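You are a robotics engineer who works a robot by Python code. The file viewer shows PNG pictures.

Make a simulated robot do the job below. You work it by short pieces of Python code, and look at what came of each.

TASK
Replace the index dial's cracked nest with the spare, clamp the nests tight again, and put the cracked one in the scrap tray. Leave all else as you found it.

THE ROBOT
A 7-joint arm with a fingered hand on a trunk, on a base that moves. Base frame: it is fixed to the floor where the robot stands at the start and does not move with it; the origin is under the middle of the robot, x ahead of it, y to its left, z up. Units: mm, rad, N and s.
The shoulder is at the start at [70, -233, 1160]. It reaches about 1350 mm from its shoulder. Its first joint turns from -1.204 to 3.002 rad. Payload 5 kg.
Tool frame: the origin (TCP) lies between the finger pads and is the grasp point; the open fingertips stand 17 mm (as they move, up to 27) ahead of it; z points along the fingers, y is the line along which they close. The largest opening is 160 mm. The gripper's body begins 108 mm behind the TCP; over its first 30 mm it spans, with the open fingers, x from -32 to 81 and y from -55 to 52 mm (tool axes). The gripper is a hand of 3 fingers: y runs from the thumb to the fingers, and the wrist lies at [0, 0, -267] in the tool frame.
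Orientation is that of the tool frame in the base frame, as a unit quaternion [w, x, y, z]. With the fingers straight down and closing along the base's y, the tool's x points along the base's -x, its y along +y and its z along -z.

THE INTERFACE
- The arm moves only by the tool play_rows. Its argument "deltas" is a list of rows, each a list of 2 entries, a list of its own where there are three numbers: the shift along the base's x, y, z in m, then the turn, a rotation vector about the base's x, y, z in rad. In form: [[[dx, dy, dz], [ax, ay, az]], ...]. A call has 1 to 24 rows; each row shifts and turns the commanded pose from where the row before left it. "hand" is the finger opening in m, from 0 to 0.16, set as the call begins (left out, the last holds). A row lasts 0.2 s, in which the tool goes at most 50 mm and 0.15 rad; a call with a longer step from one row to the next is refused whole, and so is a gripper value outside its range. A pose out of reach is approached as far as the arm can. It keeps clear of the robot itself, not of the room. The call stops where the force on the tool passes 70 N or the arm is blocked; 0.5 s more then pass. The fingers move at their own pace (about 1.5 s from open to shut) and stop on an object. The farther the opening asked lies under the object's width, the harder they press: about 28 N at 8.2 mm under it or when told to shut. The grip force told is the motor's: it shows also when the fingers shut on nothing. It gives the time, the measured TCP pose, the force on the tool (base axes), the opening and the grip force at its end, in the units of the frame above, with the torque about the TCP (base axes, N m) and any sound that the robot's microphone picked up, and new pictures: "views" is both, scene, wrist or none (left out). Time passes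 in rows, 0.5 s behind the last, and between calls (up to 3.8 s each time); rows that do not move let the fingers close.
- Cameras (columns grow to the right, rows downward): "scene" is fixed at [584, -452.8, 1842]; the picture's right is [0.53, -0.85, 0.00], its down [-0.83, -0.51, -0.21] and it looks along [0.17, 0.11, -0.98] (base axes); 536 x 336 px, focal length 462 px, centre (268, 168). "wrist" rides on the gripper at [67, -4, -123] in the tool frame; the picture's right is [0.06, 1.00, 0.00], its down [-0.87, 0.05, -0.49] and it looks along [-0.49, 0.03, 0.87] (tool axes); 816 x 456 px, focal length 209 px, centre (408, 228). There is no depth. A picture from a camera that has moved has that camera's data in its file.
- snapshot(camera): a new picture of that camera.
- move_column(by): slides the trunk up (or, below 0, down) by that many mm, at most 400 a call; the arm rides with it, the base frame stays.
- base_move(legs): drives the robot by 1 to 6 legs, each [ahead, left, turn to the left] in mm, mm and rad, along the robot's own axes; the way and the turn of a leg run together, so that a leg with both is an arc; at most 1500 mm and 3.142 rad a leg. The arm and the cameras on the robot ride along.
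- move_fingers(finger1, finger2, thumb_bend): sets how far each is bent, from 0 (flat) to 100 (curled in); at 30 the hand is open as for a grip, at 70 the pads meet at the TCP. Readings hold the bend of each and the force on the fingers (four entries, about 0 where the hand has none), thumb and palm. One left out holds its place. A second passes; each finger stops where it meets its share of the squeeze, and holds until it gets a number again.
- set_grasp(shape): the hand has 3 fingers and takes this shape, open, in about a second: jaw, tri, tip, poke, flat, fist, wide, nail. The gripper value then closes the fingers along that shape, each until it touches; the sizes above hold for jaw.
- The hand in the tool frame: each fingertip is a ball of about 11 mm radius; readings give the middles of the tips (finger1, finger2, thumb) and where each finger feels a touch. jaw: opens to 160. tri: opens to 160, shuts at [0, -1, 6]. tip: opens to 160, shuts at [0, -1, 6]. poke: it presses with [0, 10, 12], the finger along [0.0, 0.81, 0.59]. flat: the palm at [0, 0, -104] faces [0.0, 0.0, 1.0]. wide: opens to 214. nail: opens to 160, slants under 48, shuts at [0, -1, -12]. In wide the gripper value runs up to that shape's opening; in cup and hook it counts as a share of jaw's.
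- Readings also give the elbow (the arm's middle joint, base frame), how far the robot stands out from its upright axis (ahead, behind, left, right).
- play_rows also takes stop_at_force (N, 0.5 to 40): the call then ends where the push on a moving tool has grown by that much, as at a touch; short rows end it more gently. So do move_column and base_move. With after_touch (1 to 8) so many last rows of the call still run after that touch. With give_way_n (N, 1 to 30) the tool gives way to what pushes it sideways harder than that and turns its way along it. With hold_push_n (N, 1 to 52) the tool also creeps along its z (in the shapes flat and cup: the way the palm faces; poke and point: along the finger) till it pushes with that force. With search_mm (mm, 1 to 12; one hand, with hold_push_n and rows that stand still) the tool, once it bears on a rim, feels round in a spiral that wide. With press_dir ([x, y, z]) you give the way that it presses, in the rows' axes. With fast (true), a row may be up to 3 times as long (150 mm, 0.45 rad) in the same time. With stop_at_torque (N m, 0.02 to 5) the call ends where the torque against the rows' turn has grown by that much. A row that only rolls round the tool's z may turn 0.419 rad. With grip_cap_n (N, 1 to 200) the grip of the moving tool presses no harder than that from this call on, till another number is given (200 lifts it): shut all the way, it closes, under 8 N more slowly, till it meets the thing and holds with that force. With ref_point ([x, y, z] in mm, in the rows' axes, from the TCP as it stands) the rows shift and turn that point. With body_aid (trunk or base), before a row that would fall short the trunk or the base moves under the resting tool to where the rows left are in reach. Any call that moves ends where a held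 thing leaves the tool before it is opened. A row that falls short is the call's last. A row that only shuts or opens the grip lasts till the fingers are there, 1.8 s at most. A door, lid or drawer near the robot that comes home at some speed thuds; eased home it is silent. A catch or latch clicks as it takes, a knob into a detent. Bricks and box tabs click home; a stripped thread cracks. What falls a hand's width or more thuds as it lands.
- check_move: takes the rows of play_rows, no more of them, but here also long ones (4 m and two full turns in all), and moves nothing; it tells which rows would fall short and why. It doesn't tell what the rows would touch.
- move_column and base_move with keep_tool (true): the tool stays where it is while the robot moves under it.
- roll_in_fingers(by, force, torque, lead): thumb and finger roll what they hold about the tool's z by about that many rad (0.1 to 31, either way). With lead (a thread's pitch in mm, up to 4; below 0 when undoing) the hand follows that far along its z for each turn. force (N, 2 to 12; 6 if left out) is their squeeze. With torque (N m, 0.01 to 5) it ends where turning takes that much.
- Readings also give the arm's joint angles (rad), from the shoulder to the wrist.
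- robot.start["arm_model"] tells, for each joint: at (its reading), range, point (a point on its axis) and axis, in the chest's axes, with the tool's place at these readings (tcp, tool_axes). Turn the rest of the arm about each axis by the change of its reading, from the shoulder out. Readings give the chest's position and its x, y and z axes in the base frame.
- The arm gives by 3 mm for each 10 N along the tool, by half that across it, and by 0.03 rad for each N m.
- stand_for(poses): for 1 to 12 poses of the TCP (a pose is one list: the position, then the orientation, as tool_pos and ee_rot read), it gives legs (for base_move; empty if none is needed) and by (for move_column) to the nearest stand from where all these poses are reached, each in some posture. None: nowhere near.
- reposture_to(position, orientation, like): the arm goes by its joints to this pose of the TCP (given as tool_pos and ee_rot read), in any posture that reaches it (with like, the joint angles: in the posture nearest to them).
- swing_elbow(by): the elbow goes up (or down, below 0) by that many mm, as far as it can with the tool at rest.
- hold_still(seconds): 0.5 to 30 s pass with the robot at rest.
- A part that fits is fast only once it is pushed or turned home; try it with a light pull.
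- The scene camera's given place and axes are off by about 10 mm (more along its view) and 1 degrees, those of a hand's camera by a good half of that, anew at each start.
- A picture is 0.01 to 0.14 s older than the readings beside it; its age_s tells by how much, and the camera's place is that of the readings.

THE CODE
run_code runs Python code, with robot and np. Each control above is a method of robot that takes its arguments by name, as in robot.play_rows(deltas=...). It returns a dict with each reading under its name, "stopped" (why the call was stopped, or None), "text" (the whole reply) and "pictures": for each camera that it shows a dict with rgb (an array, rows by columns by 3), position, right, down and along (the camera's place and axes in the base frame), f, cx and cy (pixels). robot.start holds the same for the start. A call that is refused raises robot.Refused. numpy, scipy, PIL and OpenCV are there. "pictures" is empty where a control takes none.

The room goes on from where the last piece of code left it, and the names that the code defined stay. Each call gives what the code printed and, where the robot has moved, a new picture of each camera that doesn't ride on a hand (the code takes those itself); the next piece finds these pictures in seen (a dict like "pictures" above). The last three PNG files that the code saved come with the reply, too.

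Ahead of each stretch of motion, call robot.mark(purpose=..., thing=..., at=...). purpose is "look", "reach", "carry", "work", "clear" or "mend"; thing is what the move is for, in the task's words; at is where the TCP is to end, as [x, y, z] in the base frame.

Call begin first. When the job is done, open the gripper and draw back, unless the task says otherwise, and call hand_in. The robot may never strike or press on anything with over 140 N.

Request:
begin()

```text
The code runs in /workdir/runs/start0.
t: 0.0
tool_pos: [562.3, -779.6, 1063.4]
ee_rot: [-0.002, 0.0, 1.0, 0.001]
ft_force: [-0.1, -0.3, 0.1]
ft_torque: [0.0, 0.01, -0.01]
width: 159.7
grip_force: 0.0
shape: jaw
bend: [30.0, 30.0, 30.0]
finger forces: [0.0, 0.1, 0.0, 0.1, 0.0, 0.0]
fingertips: [[15.0, 90.3, 7.6], [-15.2, 89.8, 7.4], [0.4, -91.8, 5.4]]
joint angles: [-0.075, 2.105, 0.007, 1.634, -1.454, 0.522, 0.117]
elbow: [128.1, -715.3, 1441.9]
trunk travel left (down, up): [-550.0, 390.0]
robot x, y, heading: [-0.3, 3.5, 0.003]
stands out: [610.0, 280.0, 280.0, 886.0]
chest position: [3.1, -6.7, 1160.2]
chest axes: [[1.0, 0.0, -0.0024], [0.0, 1.0, 0.0063], [0.0024, -0.0063, 1.0]]
at 0 s; pictures: scene
```

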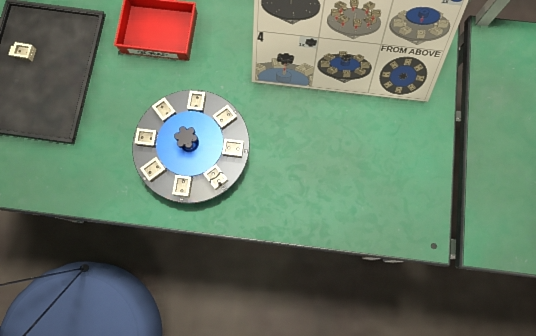

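```python
import numpy as np, cv2
from PIL import Image
print(robot.start.keys())
for k,v in robot.start.items():
    if k not in('pictures','text'): print(k,v)
s=robot.snapshot(camera='scene')
print(s.keys())
p=s['pictures']['scene']
print({k:v for k,v in p.items() if k!='rgb'})
def save(name,rgb,box=None,z=1):
    im=Image.fromarray(np.asarray(rgb).astype(np.uint8))
    if box: im=im.crop(box)
    im=im.resize((int(im.width*z),int(im.height*z)),Image.LANCZOS)
    im.save(name)
save('scene_big.png',p['rgb'],None,3)
save('dial.png',p['rgb'],(120,80,260,215),8)
w=robot.snapshot(camera='wrist')['pictures']['wrist']
print({k:v for k,v in w.items() if k!='rgb'})
save('wrist.png',w['rgb'],None,2)
```

```text
dict_keys(['stopped', 'text', 't', 'tool_pos', 'ee_rot', 'ft_force', 'ft_torque', 'width', 'grip_force', 'shape', 'bend', 'finger forces', 'fingertips', 'joint angles', 'elbow', 'trunk travel left (down, up)', 'robot x, y, heading', 'stands out', 'chest position', 'chest axes', 'pictures', 'arm_model'])
stopped None
t 0.0
tool_pos [562.3, -779.6, 1063.4]
ee_rot [-0.002, 0.0, 1.0, 0.001]
ft_force [-0.1, -0.3, 0.1]
ft_torque [0.0, 0.01, -0.01]
width 159.7
grip_force 0.0
shape jaw
bend [30.0, 30.0, 30.0]
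finger forces [0.0, 0.1, 0.0, 0.1, 0.0, 0.0]
fingertips [[15.0, 90.3, 7.6], [-15.2, 89.8, 7.4], [0.4, -91.8, 5.4]]
joint angles [-0.075, 2.105, 0.007, 1.634, -1.454, 0.522, 0.117]
elbow [128.1, -715.3, 1441.9]
trunk travel left (down, up) [-550.0, 390.0]
robot x, y, heading [-0.3, 3.5, 0.003]
stands out [610.0, 280.0, 280.0, 886.0]
chest position [3.1, -6.7, 1160.2]
chest axes [[1.0, 0.0, -0.0024], [0.0, 1.0, 0.0063], [0.0024, -0.0063, 1.0]]
arm_model {'at': [-0.07453, 2.10574, 0.00611, 1.63345, -1.45299, 0.52133, 0.11711], 'range': [[-1.15192, 2.96706], [-0.40143, 2.56563], [-2.56563, 2.56563], [0.03491, 2.51327], [-1.46608, 1.46608], [-2.00713, 2.00713], [-3.00197, 3.00197]], 'point': [[67.2, -138.0, 1.6], [67.2, -225.9, 2.1], [73.4, -370.3, 88.7], [125.4, -707.2, 288.2], [550.6, -715.5, 265.4], [556.4, -763.0, 184.3], [556.6, -763.7, 129.3]], 'axis': [[0.0, -1.0, 0.0063], [-0.9974, 0.0005, 0.0721], [0.0367, -0.8571, 0.5138], [0.0559, 0.5151, 0.8553], [0.0992, -0.8553, 0.5086], [0.9932, 0.1165, 0.0023], [0.0037, -0.0119, -0.9999]], 'slides': [False, False, False, False, False, False, False], 'tcp': [557.4, -766.2, -82.4], 'tool_axes': [[-1.0, 0.0002, -0.0037], [0.0003, 0.9999, -0.0119], [0.0037, -0.0119, -0.9999]]}
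dict_keys(['stopped', 'text', 'taken', 'pictures'])
{'position': array([ 584. , -452.8, 1842. ]), 'right': array([ 0.5256, -0.8507,  0.    ]), 'down': array([-0.8326, -0.5145, -0.2051]), 'along': array([ 0.1745,  0.1078, -0.9787]), 'f': 461.6, 'cx': 268.0, 'cy': 168.0, 'age_s': 0.1}
{'position': array([ 496.2, -783.2, 1186.6]), 'right': array([-0.062 ,  0.9981,  0.0017]), 'down': array([0.8697, 0.0532, 0.4907]), 'along': array([ 0.4897,  0.0319, -0.8713]), 'f': 209.4, 'cx': 408.0, 'cy': 228.0, 'age_s': 0.13}
at 0 s; pictures: scene_big.png, dial.png, wrist.png
```

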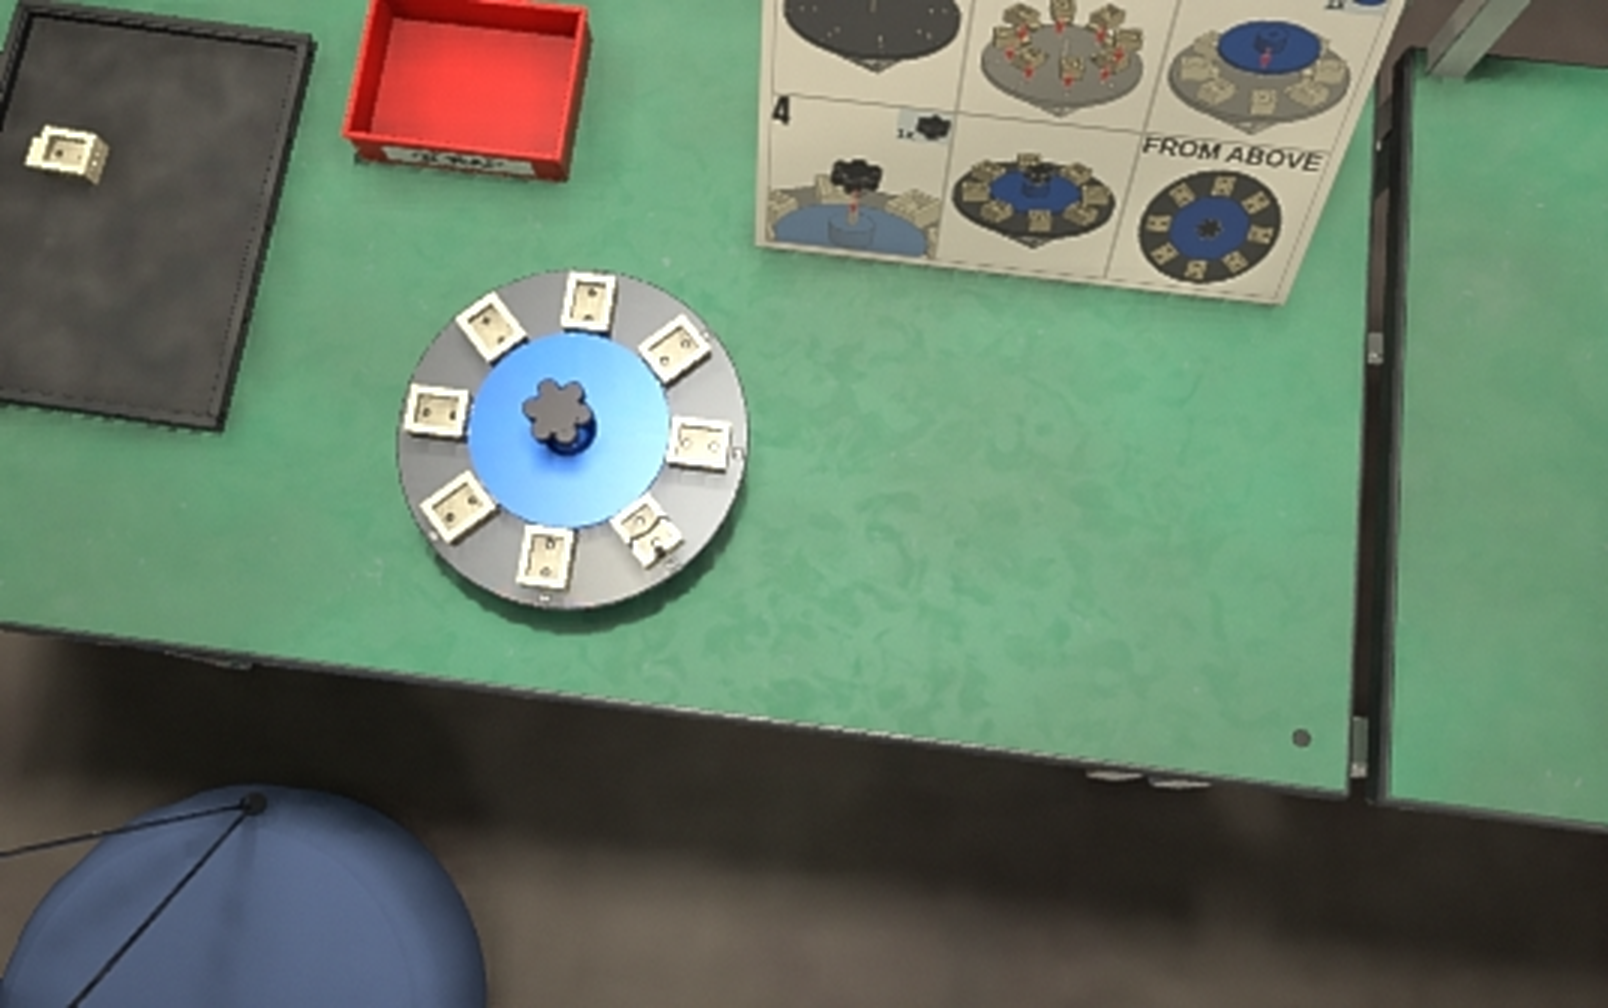

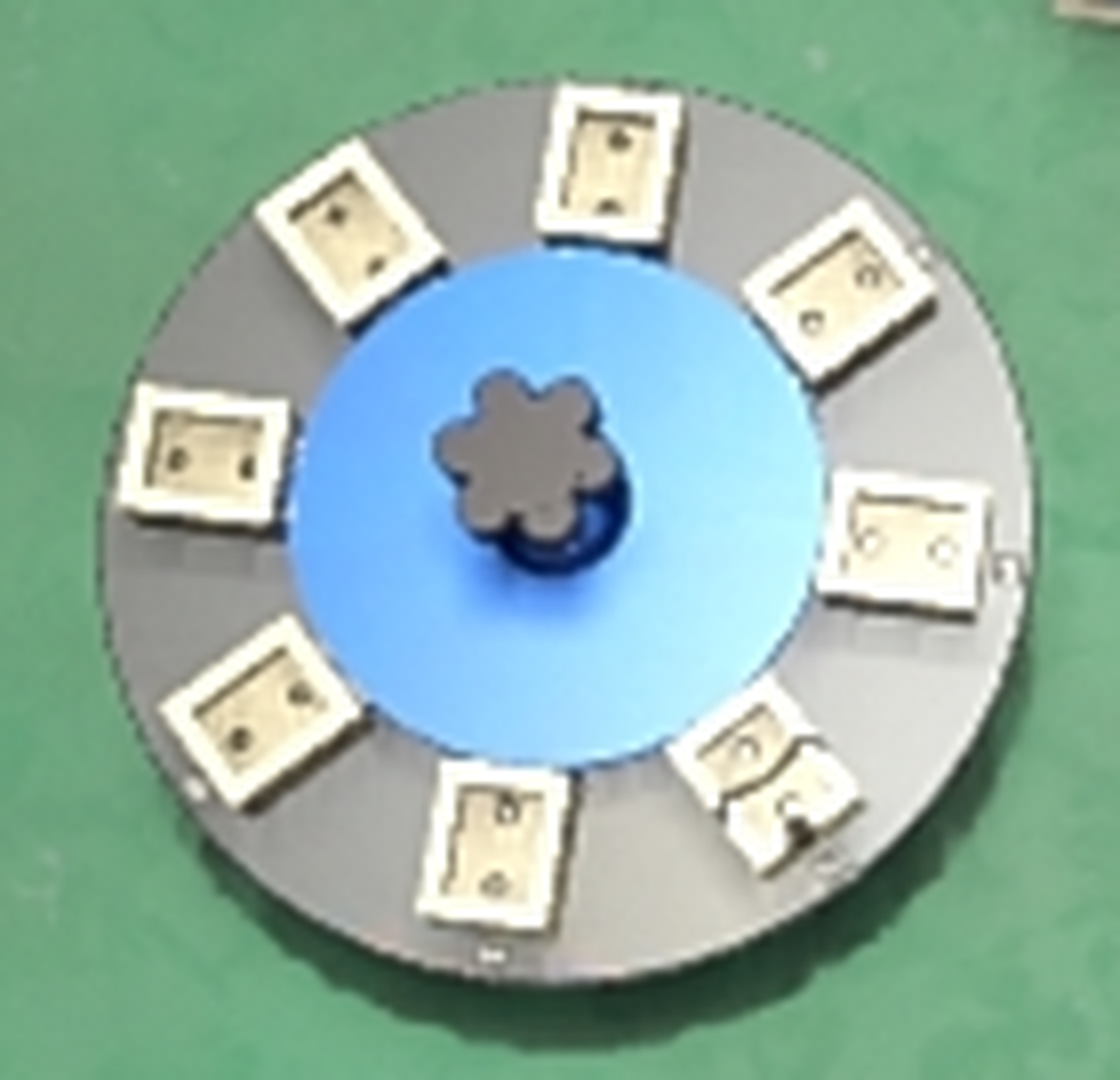

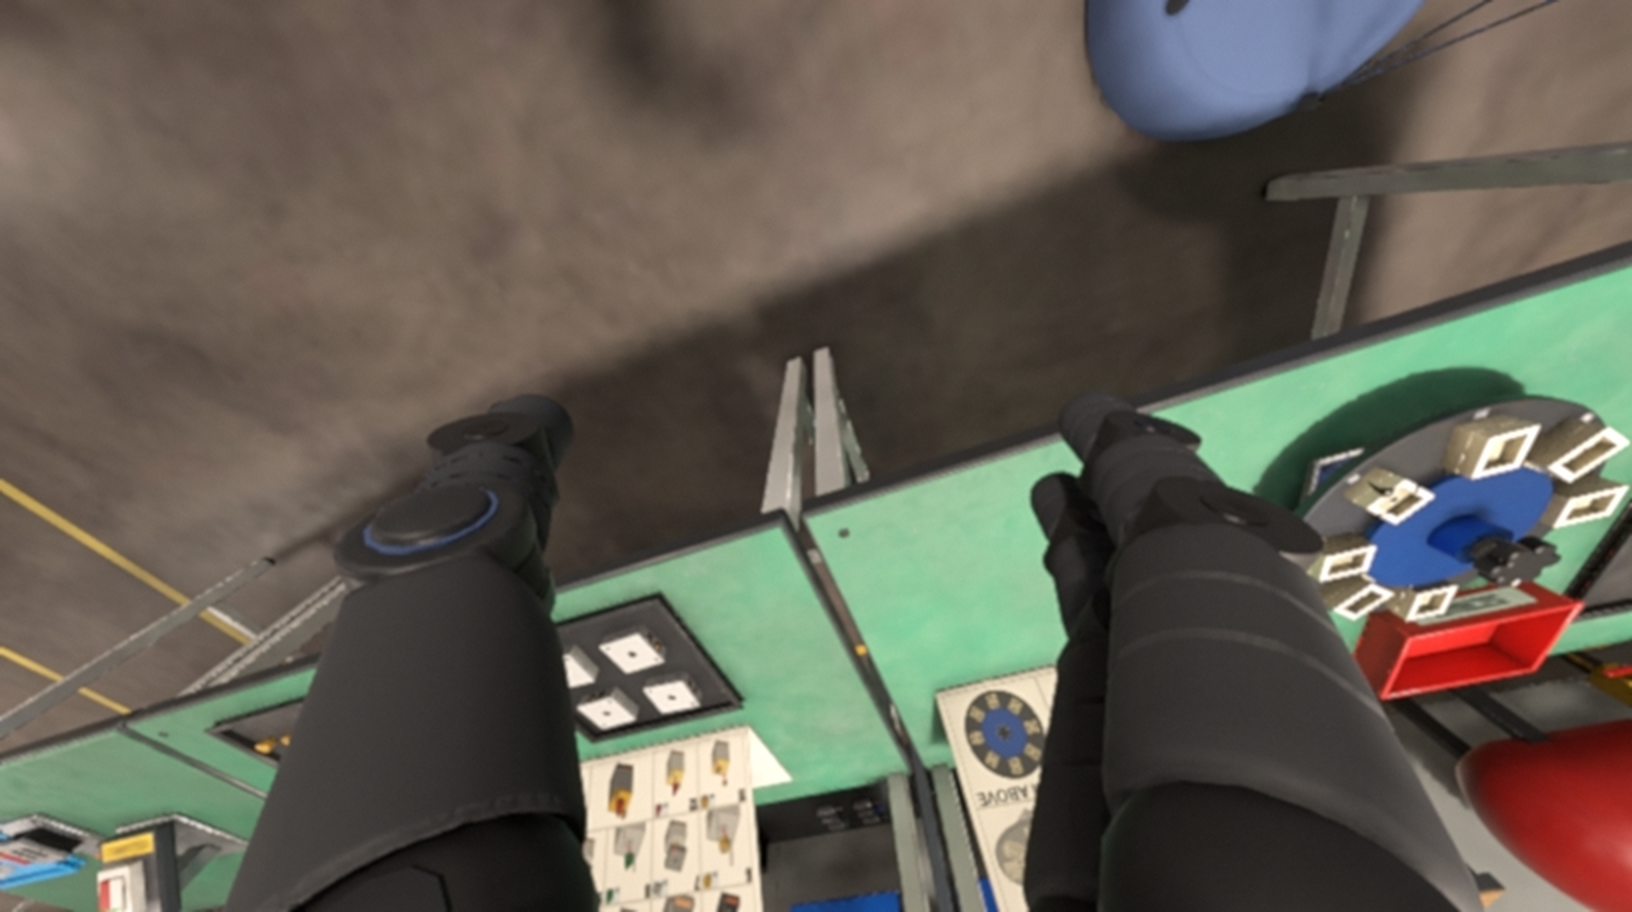

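```python
def avg(cam,n=6):
    ps=[robot.snapshot(camera=cam)['pictures'][cam] for _ in range(n)]
    q=dict(ps[-1]); q['rgb']=np.mean([x['rgb'].astype(float) for x in ps],0)
    print('std',np.std([x['rgb'].astype(float) for x in ps],0).mean())
    return q
S0=avg('scene'); W0=avg('wrist')
save('sheet.png',S0['rgb'],(245,0,470,105),7)
save('spare.png',S0['rgb'],(0,25,60,75),16)
save('wdial.png',W0['rgb'],(620,170,816,360),6)
```

```text
std 0.6739346209616697
std 3.2514063611730144
at 0 s; pictures: sheet.png, spare.png, wdial.png
```

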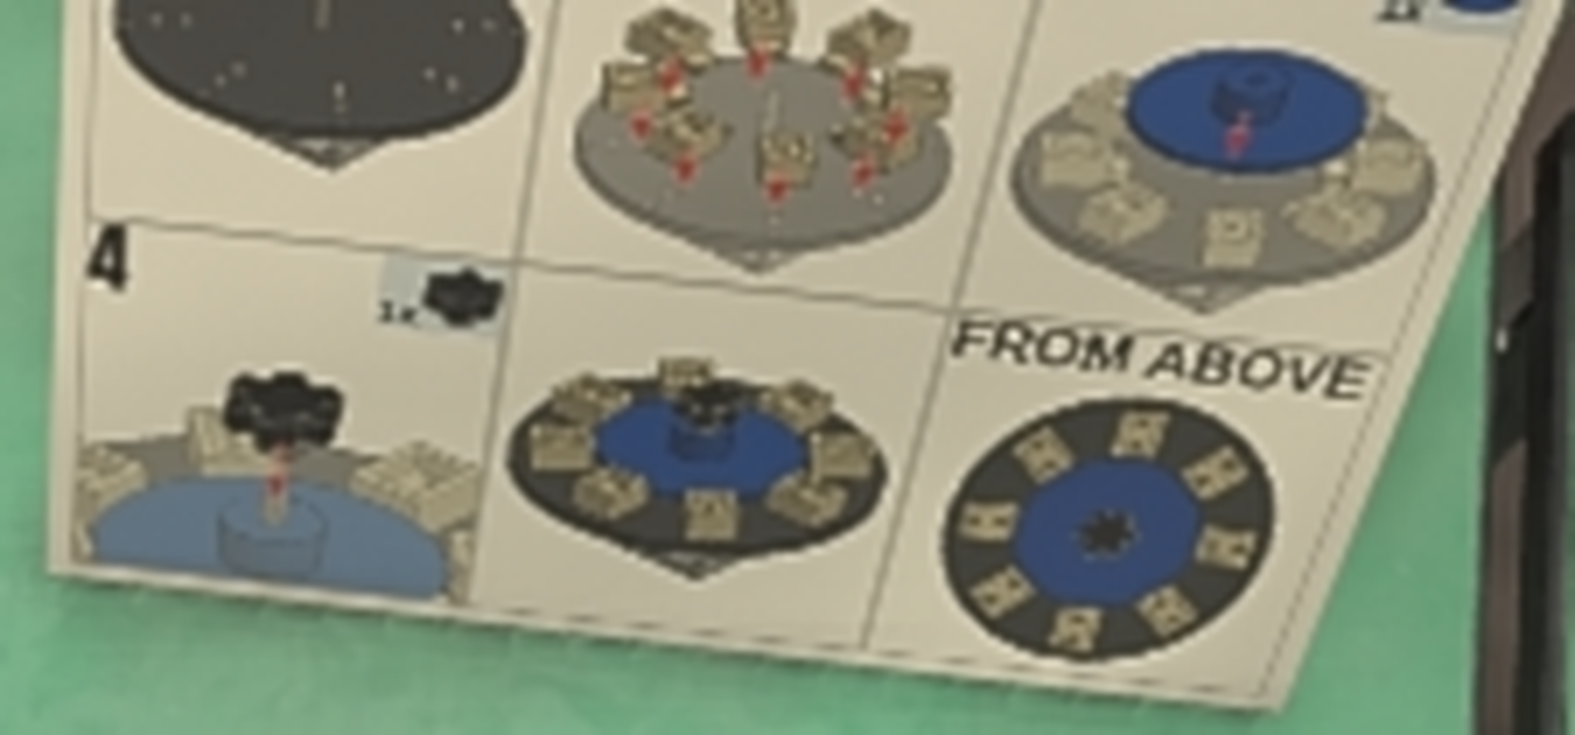

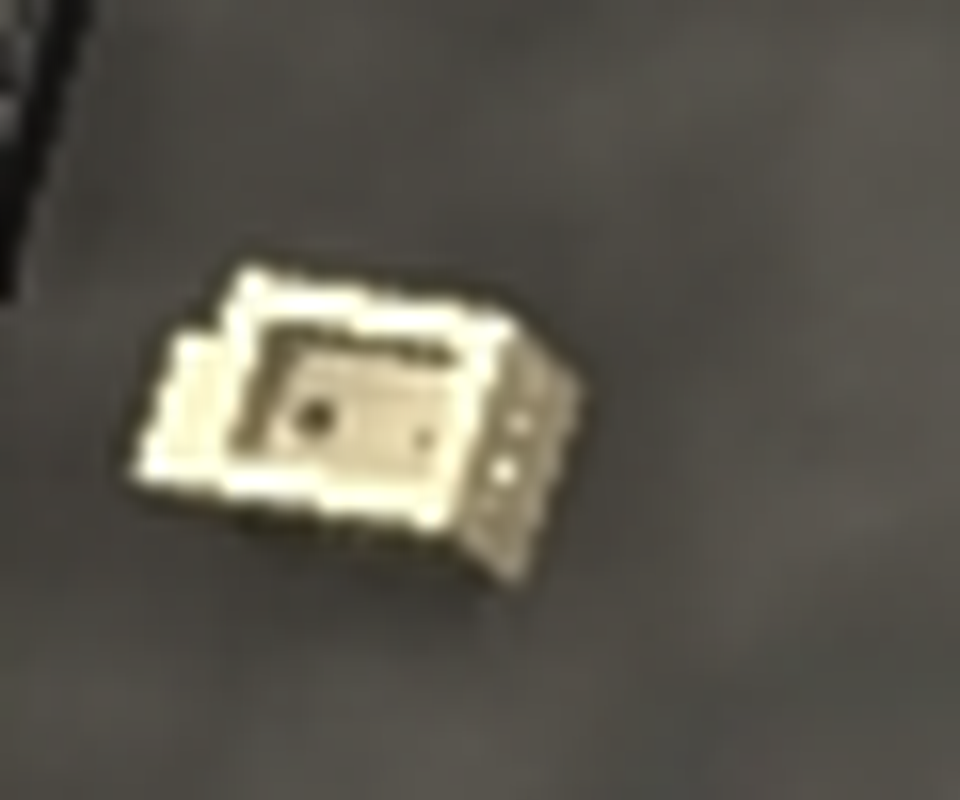

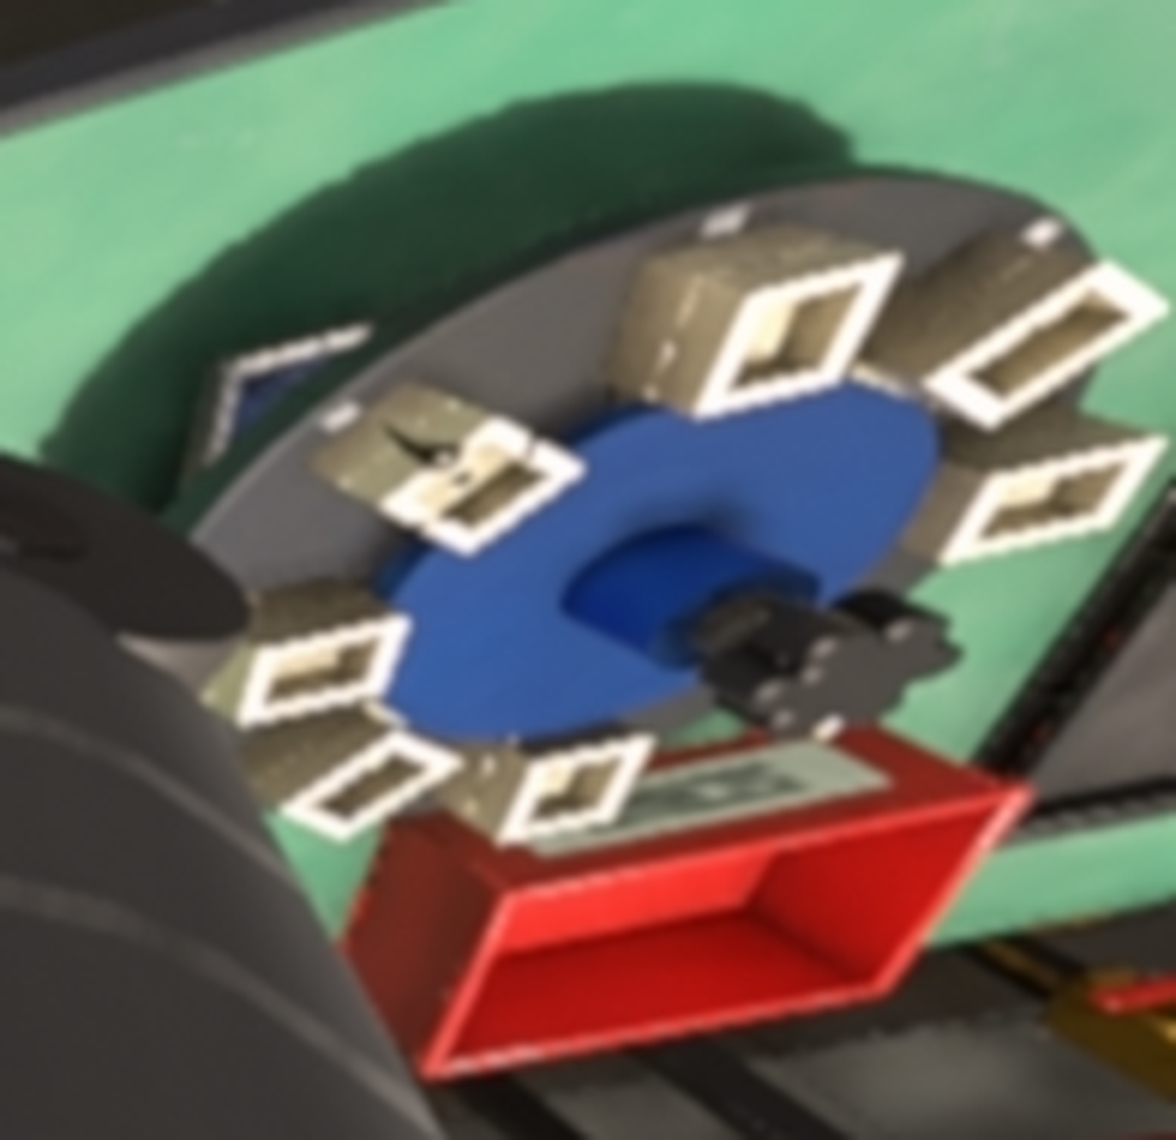

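```python
def ray(P,u,v):
    d=np.array(P['along'])+np.array(P['right'])*(u-P['cx'])/P['f']+np.array(P['down'])*(v-P['cy'])/P['f']
    return np.array(P['position'],float),d/np.linalg.norm(d)
def onz(P,u,v,z):
    o,d=ray(P,u,v); return o+d*(z-o[2])/d[2]
def proj(P,X):
    d=np.asarray(X,float)-np.array(P['position'])
    a=d@np.array(P['along'])
    return np.stack([P['cx']+P['f']*(d@np.array(P['right']))/a,P['cy']+P['f']*(d@np.array(P['down']))/a],-1)
def tri(*obs):
    A=np.zeros((3,3));b=np.zeros(3)
    for P,u,v in obs:
        o,d=ray(P,u,v);M=np.eye(3)-np.outer(d,d);A+=M;b+=M@o
    X=np.linalg.solve(A,b)
    res=[np.linalg.norm(np.cross(X-ray(*x)[0],ray(*x)[1])) for x in obs]
    return X.round(1),np.round(res,1)
sd=lambda x,y:(S0,120+x/8,80+y/8)
wd=lambda x,y:(W0,620+x/6,170+y/6)
sb=lambda x,y:(S0,x/3,y/3)
print('knob',tri(sd(525,455),wd(860,670)))
print('nest S',tri(sd(497,845),wd(795,335)))
print('nest SW',tri(sd(262,712),wd(1045,345)))
print('nest W',tri(sd(203,455),wd(1055,498)))
print('nest E',tri(sd(905,545),wd(325,670)))
print('nest NE',tri(sd(840,290),wd(372,785)))
print('nest N',tri(sd(610,165),wd(578,787)))
print('tray c',tri(sb(345,133),wd(1028,792)), tri(sb(570,160),wd(510,892)), tri(sb(587,8),wd(428,1075)))
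print('table hole',tri(sb(1301,738),(W0,843/2,533/2)))
print('sheet corner',tri(sb(1285,303),(W0,936/2,692/2)))
```

```text
knob (array([ 711.8, -172.6,  925.7]), array([2.3, 2.3]))
nest S (array([ 626.2, -214.6,  889.6]), array([1.3, 1.3]))
nest SW (array([ 624.2, -142.2,  889. ]), array([0.2, 0.2]))
nest W (array([673.2, -88.4, 888.4]), array([0.7, 0.7]))
nest E (array([ 749.6, -261.8,  891.4]), array([1.8, 1.8]))
nest NE (array([ 800. , -208.3,  890.3]), array([2.1, 2.1]))
nest N (array([ 797.4, -135.7,  889.4]), array([1.9, 1.9]))
tray c (array([822. , 110.6, 855.9]), array([0.4, 0.4])) (array([889.9, -48.9, 858.5]), array([4.5, 4.5])) (array([1007.4,    9.9,  858.2]), array([0.9, 0.9]))
table hole (array([ 806.2, -736.5,  816.3]), array([4.8, 4.8]))
sheet corner (array([1096.1, -570.8,  819. ]), array([4.6, 4.6]))
at 0 s; pictures: none, as the robot has not moved
```

```python
from scipy.spatial.transform import Rotation as Rot
R0=np.diag([-1.,1,-1])
def Ryaw(y): return Rot.from_rotvec([0,0,y]).as_matrix()@R0
def q2R(q): return Rot.from_quat([q[1],q[2],q[3],q[0]]).as_matrix()
def R2q(R):
    x=Rot.from_matrix(R).as_quat(); return [x[3],x[0],x[1],x[2]]
for n,uv,z in [('crack',(215.6,176.9),889),('spare',(22.7,49.7),850),('edge1',(0,208),816),('edge2',(449,264),816),('trayfloor',(157,27),820),('sheetL',(252,82),816),('sheetR',(428,101),816),('blk',(74,143),825),('blk2',(105,13),825)]:
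    print(n,onz(S0,*uv,z).round(1))
p0=np.array(robot.start['tool_pos'])
d=(np.array([712,-173,925])-p0)/1000
for y in (-3.0,-2.6,-2.2):
    r=robot.check_move(deltas=[[list(d),[0,0,y]],[[0,0,0],[0,0,2.8]],[[0,0,0],[0,0,2.8]]])
    print(y,r['text'])
print(r.keys())
```

```text
crack [ 679.8 -264.2  889. ]
spare [700.3 288.1 850. ]
edge1 [375.2 120.8 816. ]
edge2 [ 792.4 -787.1  816. ]
trayfloor [921.4  71.  820. ]
sheetL [ 923.7 -198.5  816. ]
sheetR [1100.3 -574.3  816. ]
blk [582.6  65.6 825. ]
blk2 [884.1 196.6 825. ]
-3.0 would fall short: row 1, 2 (row 1: joint 7 at its end (1 is at the shoulder); short by 210.0 mm and 0.995 rad; another posture of the arm reaches the last pose; with body_aid the robot looks for a place from which the rows are in reach)
fingertips at the last pose, as now bent (base frame): [[677.0, -257.0, 920.0], [652.0, -241.0, 920.0], [758.0, -93.0, 923.0]]
-2.6 would fall short: row 1, 2 (row 1: joint 5, 7 at its end (1 is at the shoulder); short by 161.0 mm and 0.646 rad; another posture of the arm reaches the last pose; with body_aid the robot looks for a place from which the rows are in reach)
fingertips at the last pose, as now bent (base frame): [[713.0, -263.0, 920.0], [683.0, -259.0, 920.0], [724.0, -81.0, 923.0]]
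-2.2 would fall short: row 1, 2 (row 1: joint 7 at its end (1 is at the shoulder); short by 99.0 mm and 0.349 rad; another posture of the arm reaches the last pose; with body_aid the robot looks for a place from which the rows are in reach)
fingertips at the last pose, as now bent (base frame): [[748.0, -255.0, 920.0], [719.0, -263.0, 920.0], [688.0, -83.0, 923.0]]
dict_keys(['stopped', 'text', 'would fall short', 'fingertips at the last pose, as now bent (base frame)', 'pictures'])
at 0 s; pictures: scene
```

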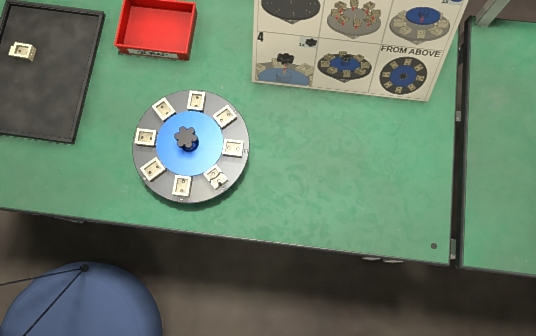

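```python
for y in (-1.9,-1.7,-1.5):
  for tot in (5.4,5.7,5.9):
    r=robot.check_move(deltas=[[list(d),[0,0,y]],[[0,0,0],[0,0,tot/2]],[[0,0,0],[0,0,tot/2]]])
    print(y,tot,r['would fall short'])
for n,P,y in [('spare',[700,288,850],2.0),('crack',[680,-264,880],1.2),('tray',[915,45,860],1.2),('park',[800,-450,850],0.5)]:
    r=robot.check_move(deltas=[[list((np.array([712,-173,1000])-p0)/1000),[0,0,0]],[list((np.array(P)-np.array([712,-173,1000]))/1000),[0,0,y]]])
    print(n,r['text'])
```

```text
-1.9 5.4 row 1 (row 1: joint 1, 5, 7 at its end (1 is at the shoulder); short by 33.0 mm and 0.105 rad; another posture of the arm reaches the last pose; with body_aid the robot looks for a place from which the rows are in reach)
-1.9 5.7 row 1 (row 1: joint 1, 5, 7 at its end (1 is at the shoulder); short by 33.0 mm and 0.105 rad; another posture of the arm reaches the last pose; with body_aid the robot looks for a place from which the rows are in reach)
-1.9 5.9 row 1 (row 1: joint 1, 5, 7 at its end (1 is at the shoulder); short by 33.0 mm and 0.105 rad; another posture of the arm reaches the last pose; with body_aid the robot looks for a place from which the rows are in reach)
Traceback (most recent call last):
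  File "code5", line 5, in <module>
    print(y,tot,r['would fall short'])
                ~^^^^^^^^^^^^^^^^^^^^
KeyError: 'would fall short'
at 0 s; pictures: scene
```

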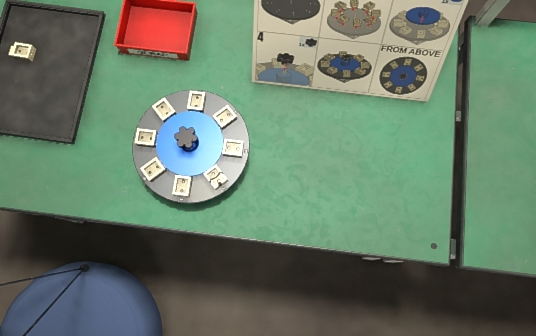

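```python
for y in (-1.7,-1.5):
  for tot in (5.4,5.7,5.9):
    r=robot.check_move(deltas=[[list(d),[0,0,y]],[[0,0,0],[0,0,tot/2]],[[0,0,0],[0,0,tot/2]]])
    print(y,tot,r['text'][:200])
for n,P,y in [('spare',[700,288,850],2.0),('crack',[680,-264,880],1.2),('tray',[915,45,860],1.2),('park',[800,-450,850],0.5)]:
    r=robot.check_move(deltas=[[list((np.array([712,-173,1000])-p0)/1000),[0,0,0]],[list((np.array(P)-np.array([712,-173,1000]))/1000),[0,0,y]]])
    print(n,r['text'])
```

```text
-1.7 5.4 every row is in reach
fingertips at the last pose, as now bent (base frame): [[771.0, -240.0, 920.0], [746.0, -256.0, 920.0], [662.0, -94.0, 923.0]]
-1.7 5.7 every row is in reach
fingertips at the last pose, as now bent (base frame): [[789.0, -219.0, 920.0], [769.0, -242.0, 920.0], [641.0, -112.0, 923.0]]
-1.7 5.9 every row is in reach
fingertips at the last pose, as now bent (base frame): [[797.0, -203.0, 920.0], [782.0, -229.0, 920.0], [631.0, -127.0, 923.0]]
-1.5 5.4 every row is in reach
fingertips at the last pose, as now bent (base frame): [[784.0, -227.0, 920.0], [762.0, -248.0, 920.0], [648.0, -105.0, 923.0]]
-1.5 5.7 every row is in reach
fingertips at the last pose, as now bent (base frame): [[797.0, -203.0, 920.0], [782.0, -229.0, 920.0], [631.0, -127.0, 923.0]]
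-1.5 5.9 would fall short: row 3 (row 3: joint 2, 7 at its end (1 is at the shoulder); short by 1.0 mm and 0.087 rad; another posture of the arm reaches the last pose; with body_aid the robot looks for a place
spare would fall short: row 2 (row 2: joint 2, 5 at its end (1 is at the shoulder); short by 438.0 mm and 1.798 rad; another posture of the arm reaches the last pose; with body_aid the robot looks for a place from which the rows are in reach)
fingertips at the last pose, as now bent (base frame): [[623.0, 238.0, 845.0], [611.0, 265.0, 845.0], [783.0, 327.0, 848.0]]
crack every row is in reach
fingertips at the last pose, as now bent (base frame): [[590.0, -244.0, 875.0], [601.0, -216.0, 875.0], [765.0, -296.0, 878.0]]
tray would fall short: row 2 (row 2: joint 2, 5 at its end (1 is at the shoulder); short by 285.0 mm and 1.047 rad; another posture of the arm reaches the last pose; with body_aid the robot looks for a place from which the rows are in reach)
fingertips at the last pose, as now bent (base frame): [[825.0, 65.0, 855.0], [836.0, 93.0, 855.0], [1000.0, 13.0, 858.0]]
park every row is in reach
fingertips at the last pose, as now bent (base frame): [[743.0, -377.0, 845.0], [769.0, -363.0, 845.0], [843.0, -530.0, 848.0]]
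at 0 s; pictures: scene
```

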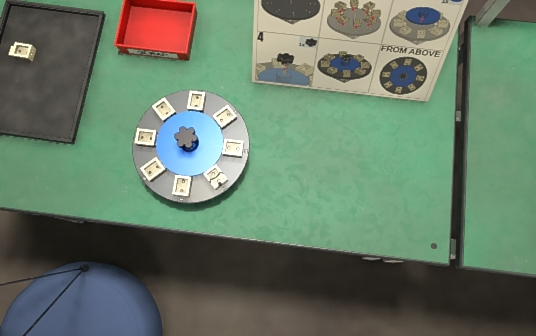

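```python
def pose(P,y): return list(map(float,P))+list(map(float,R2q(Ryaw(y))))
poses=[pose([712,-173,920],0),pose([712,-173,1000],0),pose([680,-264,880],1.2),pose([700,288,845],2.0),pose([700,288,960],2.0),pose([915,45,860],1.2),pose([915,45,960],1.2),pose([800,-450,850],0.5)]
print(robot.stand_for(poses=poses)['text'])
AM=robot.start['arm_model']
at=np.array(AM['at']);rng=np.array(AM['range']);pts=np.array(AM['point']);axs=np.array(AM['axis'])
axs=axs/np.linalg.norm(axs,axis=1)[:,None]
tcp0=np.array(AM['tcp']);TA=np.array(AM['tool_axes']).T
def fk(q):
    R=np.eye(3);t=np.zeros(3);J=[]
    for i in range(7):
        Ri=Rot.from_rotvec(axs[i]*(q[i]-at[i])).as_matrix()
        J.append((R@pts[i]+t,R@axs[i]))
        t=t+R@(pts[i]-Ri@pts[i]);R=R@Ri
    return R@tcp0+t,R@TA,J
from scipy.optimize import least_squares
def ik(P,Rg,chest,heading=0,q0=None,w=0.02):
    Rc=Rot.from_rotvec([0,0,heading]).as_matrix()
    Pl=Rc.T@(np.array(P)-np.array(chest));Rl=Rc.T@Rg
    mid=rng.mean(1);half=(rng[:,1]-rng[:,0])/2
    def f(q):
        p,R,_=fk(q)
        return np.r_[(p-Pl)/10,Rot.from_matrix(R@Rl.T).as_rotvec()*20,w*((q-mid)/half)[:6]**5]
    s=least_squares(f,at if q0 is None else q0,bounds=(rng[:,0],rng[:,1]))
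    return s.x,np.linalg.norm(s.fun[:6])
st={'knob':([712,-173,920],0.5),'knobhi':([712,-173,1010],0.5),'crack':([680,-264,880],1.2),'spare':([700,288,845],2.0),'sparehi':([700,288,960],2.0),'tray':([915,45,860],1.2),'trayhi':([915,45,960],1.2),'park':([800,-450,850],0.5)}
for dz in (0,150,250,350):
    print('dz',dz)
    for n,(P,y) in st.items():
        q,e=ik(P,Ryaw(y),[3,-7,1160+dz]); print('  ',n,q.round(2),round(e,2), (fk(q)[2][3][0]+[3,-7,1160+dz]).round())
```

```text
legs: [[75.0, 0.0, 0.0]]
by: 0.0
dz 0
   knob [-0.98  2.56  0.98  1.96 -1.16  0.37  0.8 ] 0.0 [ 485. -515. 1418.]
   knobhi [-0.87  2.56  1.01  1.93 -1.23  0.5   0.77] 0.0 [ 454. -511. 1466.]
   crack [-0.91  2.44  0.8   2.05 -1.07  0.3   0.03] 0.0 [ 438. -574. 1418.]
   spare [-1.15  2.57  1.07  2.14 -0.43  0.04 -0.42] 24.42 [ 524. -510. 1347.]
   sparehi [-1.15  2.57  1.25  2.1  -0.56  0.12 -0.35] 21.68 [ 523. -508. 1353.]
   tray [-1.15  2.57  1.01  1.79 -0.64  0.17  0.09] 14.48 [ 524. -511. 1345.]
   trayhi [-1.15  2.57  1.19  1.73 -0.83  0.23  0.07] 12.85 [ 523. -508. 1351.]
   park [-0.94  2.4   0.59  1.66 -1.01  0.41  0.3 ] 0.0 [ 433. -596. 1393.]
dz 150
   knob [-1.15  2.57  0.89  1.96 -1.    0.16  0.81] 0.74 [ 524. -513. 1491.]
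   knobhi [-1.05  2.57  0.95  1.96 -1.11  0.28  0.81] 0.0 [ 504. -512. 1537.]
   crack [-1.1   2.49  0.7   2.01 -0.9   0.12  0.03] 0.0 [ 496. -551. 1498.]
   spare [-1.15  2.57  0.87  2.16 -0.3  -0.03 -0.51] 30.32 [ 524. -513. 1491.]
   sparehi [-1.15  2.57  1.02  2.14 -0.4   0.02 -0.44] 25.57 [ 524. -511. 1496.]
   tray [-1.15  2.57  0.78  1.85 -0.39  0.07  0.07] 19.64 [ 524. -515. 1488.]
   trayhi [-1.15  2.57  0.93  1.81 -0.55  0.13  0.09] 15.82 [ 524. -512. 1493.]
   park [-1.12  2.45  0.5   1.62 -0.78  0.32  0.36] 0.0 [ 485. -575. 1480.]
dz 250
   knob [-1.15  2.57  0.65  1.98 -0.65  0.05  0.78] 4.35 [ 524. -519. 1584.]
   knobhi [-1.15  2.57  0.86  1.96 -0.96  0.15  0.81] 1.02 [ 524. -514. 1591.]
   crack [-1.15  2.57  0.49  1.98 -0.61  0.03  0.02] 1.91 [ 522. -523. 1580.]
   spare [-1.15  2.57  0.77  2.17 -0.23 -0.05 -0.57] 35.55 [ 524. -516. 1588.]
   sparehi [-1.15  2.57  0.89  2.16 -0.31 -0.02 -0.5 ] 29.62 [ 524. -513. 1591.]
   tray [-1.15  2.57  0.66  1.88 -0.28  0.02  0.05] 24.85 [ 524. -518. 1585.]
   trayhi [-1.15  2.57  0.78  1.85 -0.39  0.07  0.07] 19.64 [ 524. -515. 1588.]
   park [-1.15  2.57  0.24  1.64 -0.39  0.25  0.51] 2.51 [ 519. -530. 1575.]
dz 350
   knob [-1.15  2.57  0.44  2.   -0.36 -0.02  0.72] 10.09 [ 522. -524. 1679.]
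   knobhi [-1.15  2.57  0.62  1.99 -0.62  0.05  0.77] 4.82 [ 523. -519. 1684.]
   crack [-1.15  2.57  0.29  1.99 -0.29 -0.04 -0.04] 8.63 [ 520. -529. 1676.]
   spare [-1.15  2.57  0.67  2.17 -0.18 -0.07 -0.62] 41.59 [ 524. -518. 1685.]
   sparehi [-1.15  2.57  0.78  2.17 -0.24 -0.05 -0.56] 34.71 [ 524. -515. 1688.]
   tray [-1.15  2.57  0.57  1.9  -0.21 -0.01  0.02] 31.14 [ 523. -521. 1682.]
   trayhi [-1.15  2.57  0.66  1.88 -0.28  0.02  0.05] 24.85 [ 524. -518. 1685.]
   park [-1.15  2.57  0.11  1.72 -0.18  0.1   0.53] 10.14 [ 517. -534. 1673.]
at 0 s; pictures: scene
```

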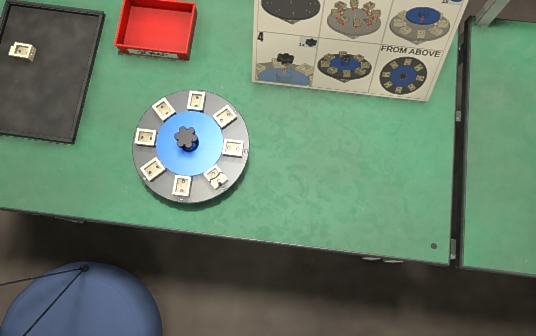

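```python
import time
def margin(q): return np.minimum(q-rng[:,0],rng[:,1]-q)[:6].min()
def evalstand(x,y,h,dz,q0=None,verbose=False):
    out=[]
    for n,(P,yw) in st.items():
        q,e=ik(P,Ryaw(yw),[x+3,y-7,1160+dz],h,q0,w=0.1)
        out.append(margin(q)-e)
        if verbose: print('  ',n,q.round(2),round(e,2),(Rot.from_rotvec([0,0,h]).apply(fk(q)[2][3][0])+[x+3,y-7,1160+dz]).round())
    return np.array(out)
t=time.time()
for (x,y) in [(0,0),(-60,130),(-100,220),(-140,300)]:
    for h in (0.43,0.7,0.9):
        for dz in (0,-100):
            o=evalstand(x,y,h,dz); print(x,y,h,dz,o.round(2))
print(time.time()-t)
print('other branch')
for dz in (0,150,300):
    print(dz); evalstand(0,0,0,dz,np.array([1.5,0.6,-1.5,1.5,-1.0,0.3,0.]),True)
```

```text
0 0 0.43 0 [ 0.33  0.3   0.27 -6.54 -5.13  0.04  0.03  0.48]
0 0 0.43 -100 [ 0.3   0.22  0.28 -5.22 -5.13  0.03 -0.    0.38]
0 0 0.7 0 [0.23 0.27 0.2  0.05 0.06 0.29 0.26 0.43]
0 0 0.7 -100 [0.27 0.22 0.21 0.06 0.03 0.26 0.19 0.32]
0 0 0.9 0 [0.2  0.23 0.18 0.23 0.23 0.44 0.36 0.28]
0 0 0.9 -100 [0.23 0.14 0.17 0.23 0.18 0.36 0.27 0.2 ]
-60 130 0.43 0 [ 0.39  0.32  0.45 -0.27 -0.    0.12  0.11  0.49]
-60 130 0.43 -100 [ 0.31  0.23  0.35 -0.   -0.09  0.11  0.05  0.39]
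-60 130 0.7 0 [0.38 0.29 0.37 0.21 0.21 0.38 0.32 0.46]
-60 130 0.7 -100 [0.28 0.19 0.27 0.21 0.17 0.32 0.23 0.36]
-60 130 0.9 0 [0.27 0.19 0.21 0.39 0.34 0.47 0.38 0.34]
-60 130 0.9 -100 [0.18 0.1  0.13 0.35 0.26 0.38 0.28 0.26]
-100 220 0.43 0 [0.4  0.32 0.45 0.07 0.07 0.16 0.14 0.5 ]
-100 220 0.43 -100 [0.31 0.22 0.36 0.07 0.04 0.14 0.07 0.4 ]
-100 220 0.7 0 [0.37 0.29 0.37 0.32 0.29 0.41 0.34 0.51]
-100 220 0.7 -100 [0.28 0.19 0.27 0.29 0.22 0.34 0.24 0.41]
-100 220 0.9 0 [0.26 0.18 0.22 0.44 0.37 0.49 0.39 0.43]
-100 220 0.9 -100 [0.17 0.09 0.14 0.38 0.28 0.39 0.29 0.35]
-140 300 0.43 0 [0.41 0.33 0.46 0.14 0.14 0.17 0.14 0.44]
-140 300 0.43 -100 [0.32 0.22 0.36 0.14 0.1  0.14 0.06 0.4 ]
-140 300 0.7 0 [0.39 0.3  0.39 0.39 0.33 0.43 0.35 0.6 ]
-140 300 0.7 -100 [0.29 0.2  0.3  0.34 0.25 0.35 0.25 0.5 ]
-140 300 0.9 0 [0.28 0.2  0.26 0.48 0.37 0.5  0.4  0.57]
-140 300 0.9 -100 [0.19 0.12 0.18 0.39 0.28 0.4  0.3  0.49]
36.29235792160034
other branch
0
   knob [ 2.15  0.59 -2.15  1.96 -1.17  0.36  0.8 ] 0.0 [ 486. -516. 1415.]
   knobhi [ 2.31  0.56 -2.18  1.93 -1.19  0.51  0.78] 0.0 [ 449. -505. 1478.]
   crack [ 2.13  0.76 -2.18  2.04 -1.21  0.26  0.  ] 0.0 [ 443. -598. 1373.]
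   spare [ 1.95 -0.17 -1.99  1.47 -1.12  0.42 -0.34] 0.0 [ 585. -105. 1351.]
   sparehi [ 2.13 -0.16 -1.98  1.47 -1.11  0.6  -0.34] 0.0 [ 543. -107. 1440.]
   tray [ 1.92  0.07 -2.15  1.21 -1.16  0.52 -0.06] 0.0 [ 605. -242. 1336.]
   trayhi [ 2.06  0.05 -2.2   1.2  -1.18  0.67 -0.07] 0.0 [ 578. -229. 1406.]
   park [ 2.04  0.86 -2.23  1.62 -1.26  0.29  0.21] 0.0 [ 428. -637. 1321.]
150
   knob [ 1.89  0.6  -2.1   1.93 -1.15  0.13  0.78] 0.0 [ 533. -524. 1446.]
   knobhi [ 2.05  0.6  -2.13  1.96 -1.16  0.27  0.8 ] 0.0 [ 507. -521. 1519.]
   crack [ 1.83  0.78 -2.1   1.99 -1.17  0.03 -0.04] 0.0 [ 483. -605. 1403.]
   spare [ 1.7  -0.18 -1.99  1.39 -1.15  0.2  -0.42] 0.0 [ 615. -100. 1367.]
   sparehi [ 1.89 -0.17 -1.99  1.46 -1.13  0.37 -0.35] 0.0 [ 595. -104. 1471.]
   tray [ 1.7   0.08 -2.09  1.14 -1.15  0.33 -0.1 ] 0.0 [ 630. -244. 1368.]
   trayhi [ 1.85  0.08 -2.13  1.2  -1.16  0.45 -0.06] 0.0 [ 616. -245. 1448.]
   park [ 1.74  0.88 -2.08  1.56 -1.19  0.12  0.18] 0.0 [ 451. -644. 1363.]
300
   knob [ 1.6   0.6  -2.03  1.81 -1.13 -0.07  0.69] 0.0 [ 553. -522. 1465.]
   knobhi [ 1.77  0.6  -2.08  1.89 -1.14  0.04  0.75] 0.0 [ 545. -525. 1544.]
   crack [ 1.51  0.77 -2.    1.85 -1.13 -0.16 -0.15] 0.0 [ 495. -600. 1425.]
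   spare [ 1.43 -0.19 -1.97  1.21 -1.17 -0.   -0.57] 0.0 [ 608.  -94. 1371.]
   sparehi [ 1.64 -0.18 -1.99  1.36 -1.15  0.15 -0.44] 0.0 [ 617.  -99. 1484.]
   tray [ 1.46  0.05 -2.01  0.95 -1.14  0.17 -0.24] 0.0 [ 628. -226. 1388.]
   trayhi [ 1.62  0.07 -2.06  1.09 -1.15  0.27 -0.14] 0.0 [ 633. -241. 1475.]
   park [ 1.44  0.85 -1.92  1.42 -1.11 -0.01  0.08] 0.0 [ 464. -631. 1399.]
at 0 s; pictures: none, as the robot has not moved
```

```python
LOG=[]
def brief(r,tag=''):
    global last
    last=r
    R=q2R(r['ee_rot']); yaw=np.arctan2(-R[1,0],-R[0,0])
    print(tag,'t',r['t'],'pos',r['tool_pos'],'yaw %.3f'%yaw,'zax',R[:,2].round(3),'F',r['ft_force'],'T',r['ft_torque'],'w',r['width'],'gf',r['grip_force'],'stop',r['stopped'])
    known={'stopped','text','t','tool_pos','ee_rot','ft_force','ft_torque','width','grip_force','shape','bend','finger forces','fingertips','joint angles','elbow','trunk travel left (down, up)','robot x, y, heading','stands out','chest position','chest axes','pictures'}
    print('   tips',r['fingertips'],'ff',r['finger forces'],'q',r['joint angles'],{k:v for k,v in r.items() if k not in known})
    LOG.append((tag,r))
VIEWS={}
def view(name,n=5,z=2,show=True):
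    P=avg('wrist',n); P['tool_pos']=np.array(last['tool_pos']);P['R']=q2R(last['ee_rot']);P['tips']=np.array(last['fingertips'])
    VIEWS[name]=P
    if show: save(name+'.png',P['rgb'],None,z)
    return P
def avg(cam,n=6):
    ps=[robot.snapshot(camera=cam)['pictures'][cam] for _ in range(n)]
    q=dict(ps[-1]); q['rgb']=np.mean([x['rgb'].astype(float) for x in ps],0)
    return q
tgt=[675,-235,1025]
q,e=ik(tgt,Ryaw(0),[3,-7,1160],0,np.array([2.2,0.6,-2.1,1.9,-1.1,0.4,1.0]),w=0.1);print(q,e)
robot.mark(purpose='reach',thing='star knob of the index dial',at=tgt)
r=robot.reposture_to(position=tgt,orientation=[float(x) for x in R2q(Ryaw(0))],like=[float(x) for x in q])
brief(r); print(r['text'])
view('v1')
```

```text
[ 2.38271176  0.67951757 -2.21743193  2.01878062 -1.22627737  0.51277408
  1.22642874] 0.0002542374442996012
 t 12.3 pos [674.7, -234.8, 1026.6] yaw 0.002 zax [-0.006  0.002 -1.   ] F [0.5, 0.0, 0.1] T [0.0, 0.01, 0.0] w 159.8 gf 0.0 stop None
   tips [[14.5, 89.7, 5.5], [-15.3, 90.0, 6.1], [0.4, -91.8, 5.4]] ff [0.1, 0.0, 0.0, 0.1, 0.0, 0.1] q [2.398, 0.668, -2.217, 2.023, -1.23, 0.524, 1.234] {}
t: 12.3
tool_pos: [674.7, -234.8, 1026.6]
ee_rot: [-0.003, -0.001, 1.0, 0.001]
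ft_force: [0.5, 0.0, 0.1]
ft_torque: [0.0, 0.01, 0.0]
width: 159.8
grip_force: 0.0
shape: jaw
bend: [30.0, 30.0, 30.0]
finger forces: [0.1, 0.0, 0.0, 0.1, 0.0, 0.1]
fingertips: [[14.5, 89.7, 5.5], [-15.3, 90.0, 6.1], [0.4, -91.8, 5.4]]
joint angles: [2.398, 0.668, -2.217, 2.023, -1.23, 0.524, 1.234]
elbow: [399.2, -557.7, 1484.3]
trunk travel left (down, up): [-550.0, 390.0]
robot x, y, heading: [-0.3, 3.5, 0.003]
stands out: [737.0, 280.0, 280.0, 660.0]
chest position: [4.3, -3.1, 1159.0]
chest axes: [[1.0, 0.0, -0.0039], [0.0, 1.0, 0.0039], [0.0039, -0.0039, 1.0]]
at 12 s; pictures: scene, v1.png
```

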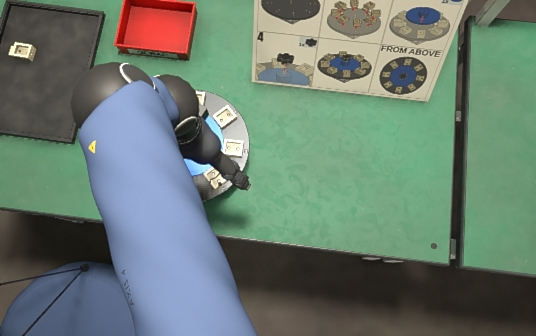

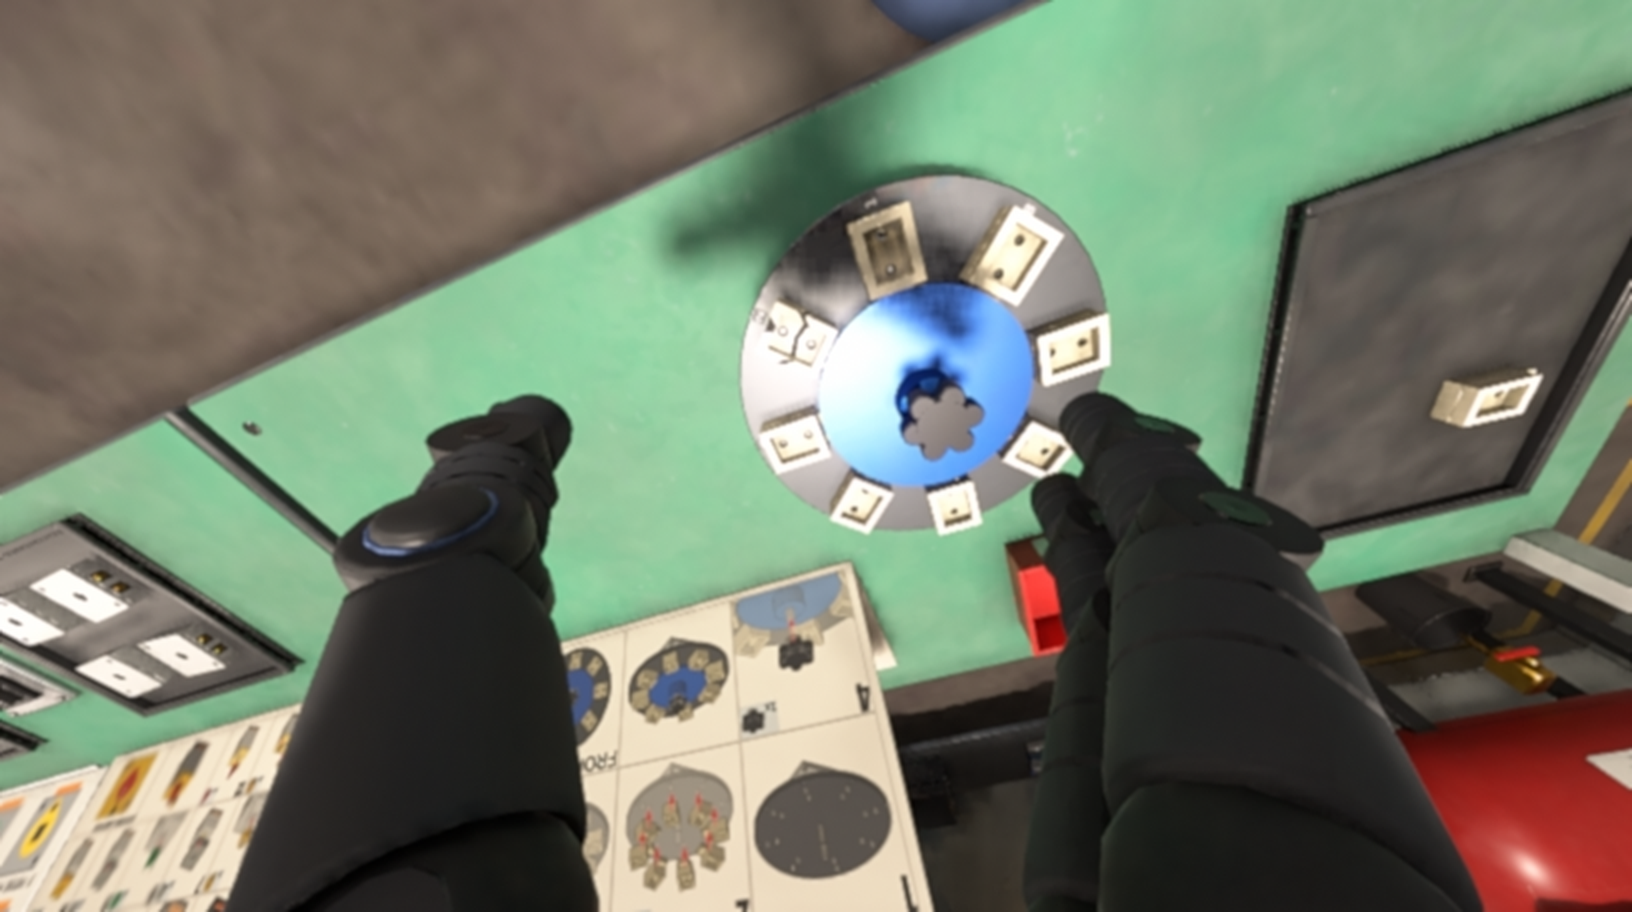

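```python
V1=VIEWS['v1']
save('a.png',V1['rgb'],(360,80,570,280),6)
save('b.png',V1['rgb'],(700,165,790,230),12)
save('c.png',V1['rgb'][::-1,::-1],(816-480,456-456,816-280,456-275),6)
print({k:v for k,v in V1.items() if k!='rgb'})
```

```text
{'position': array([ 609. , -237.5, 1149.4]), 'right': array([-0.0637,  0.9979, -0.    ]), 'down': array([0.8708, 0.0556, 0.4883]), 'along': array([ 0.4874,  0.0311, -0.8726]), 'f': 209.4, 'cx': 408.0, 'cy': 228.0, 'age_s': 0.106, 'tool_pos': array([ 674.7, -234.8, 1026.6]), 'R': array([[-0.99998   , -0.00199398, -0.00600193],
       [-0.00200598,  0.999996  ,  0.00199398],
       [ 0.00599793,  0.00200598, -0.99998   ]]), 'tips': array([[ 14.5,  89.7,   5.5],
       [-15.3,  90. ,   6.1],
       [  0.4, -91.8,   5.4]])}
at 12 s; pictures: a.png, b.png, c.png
```

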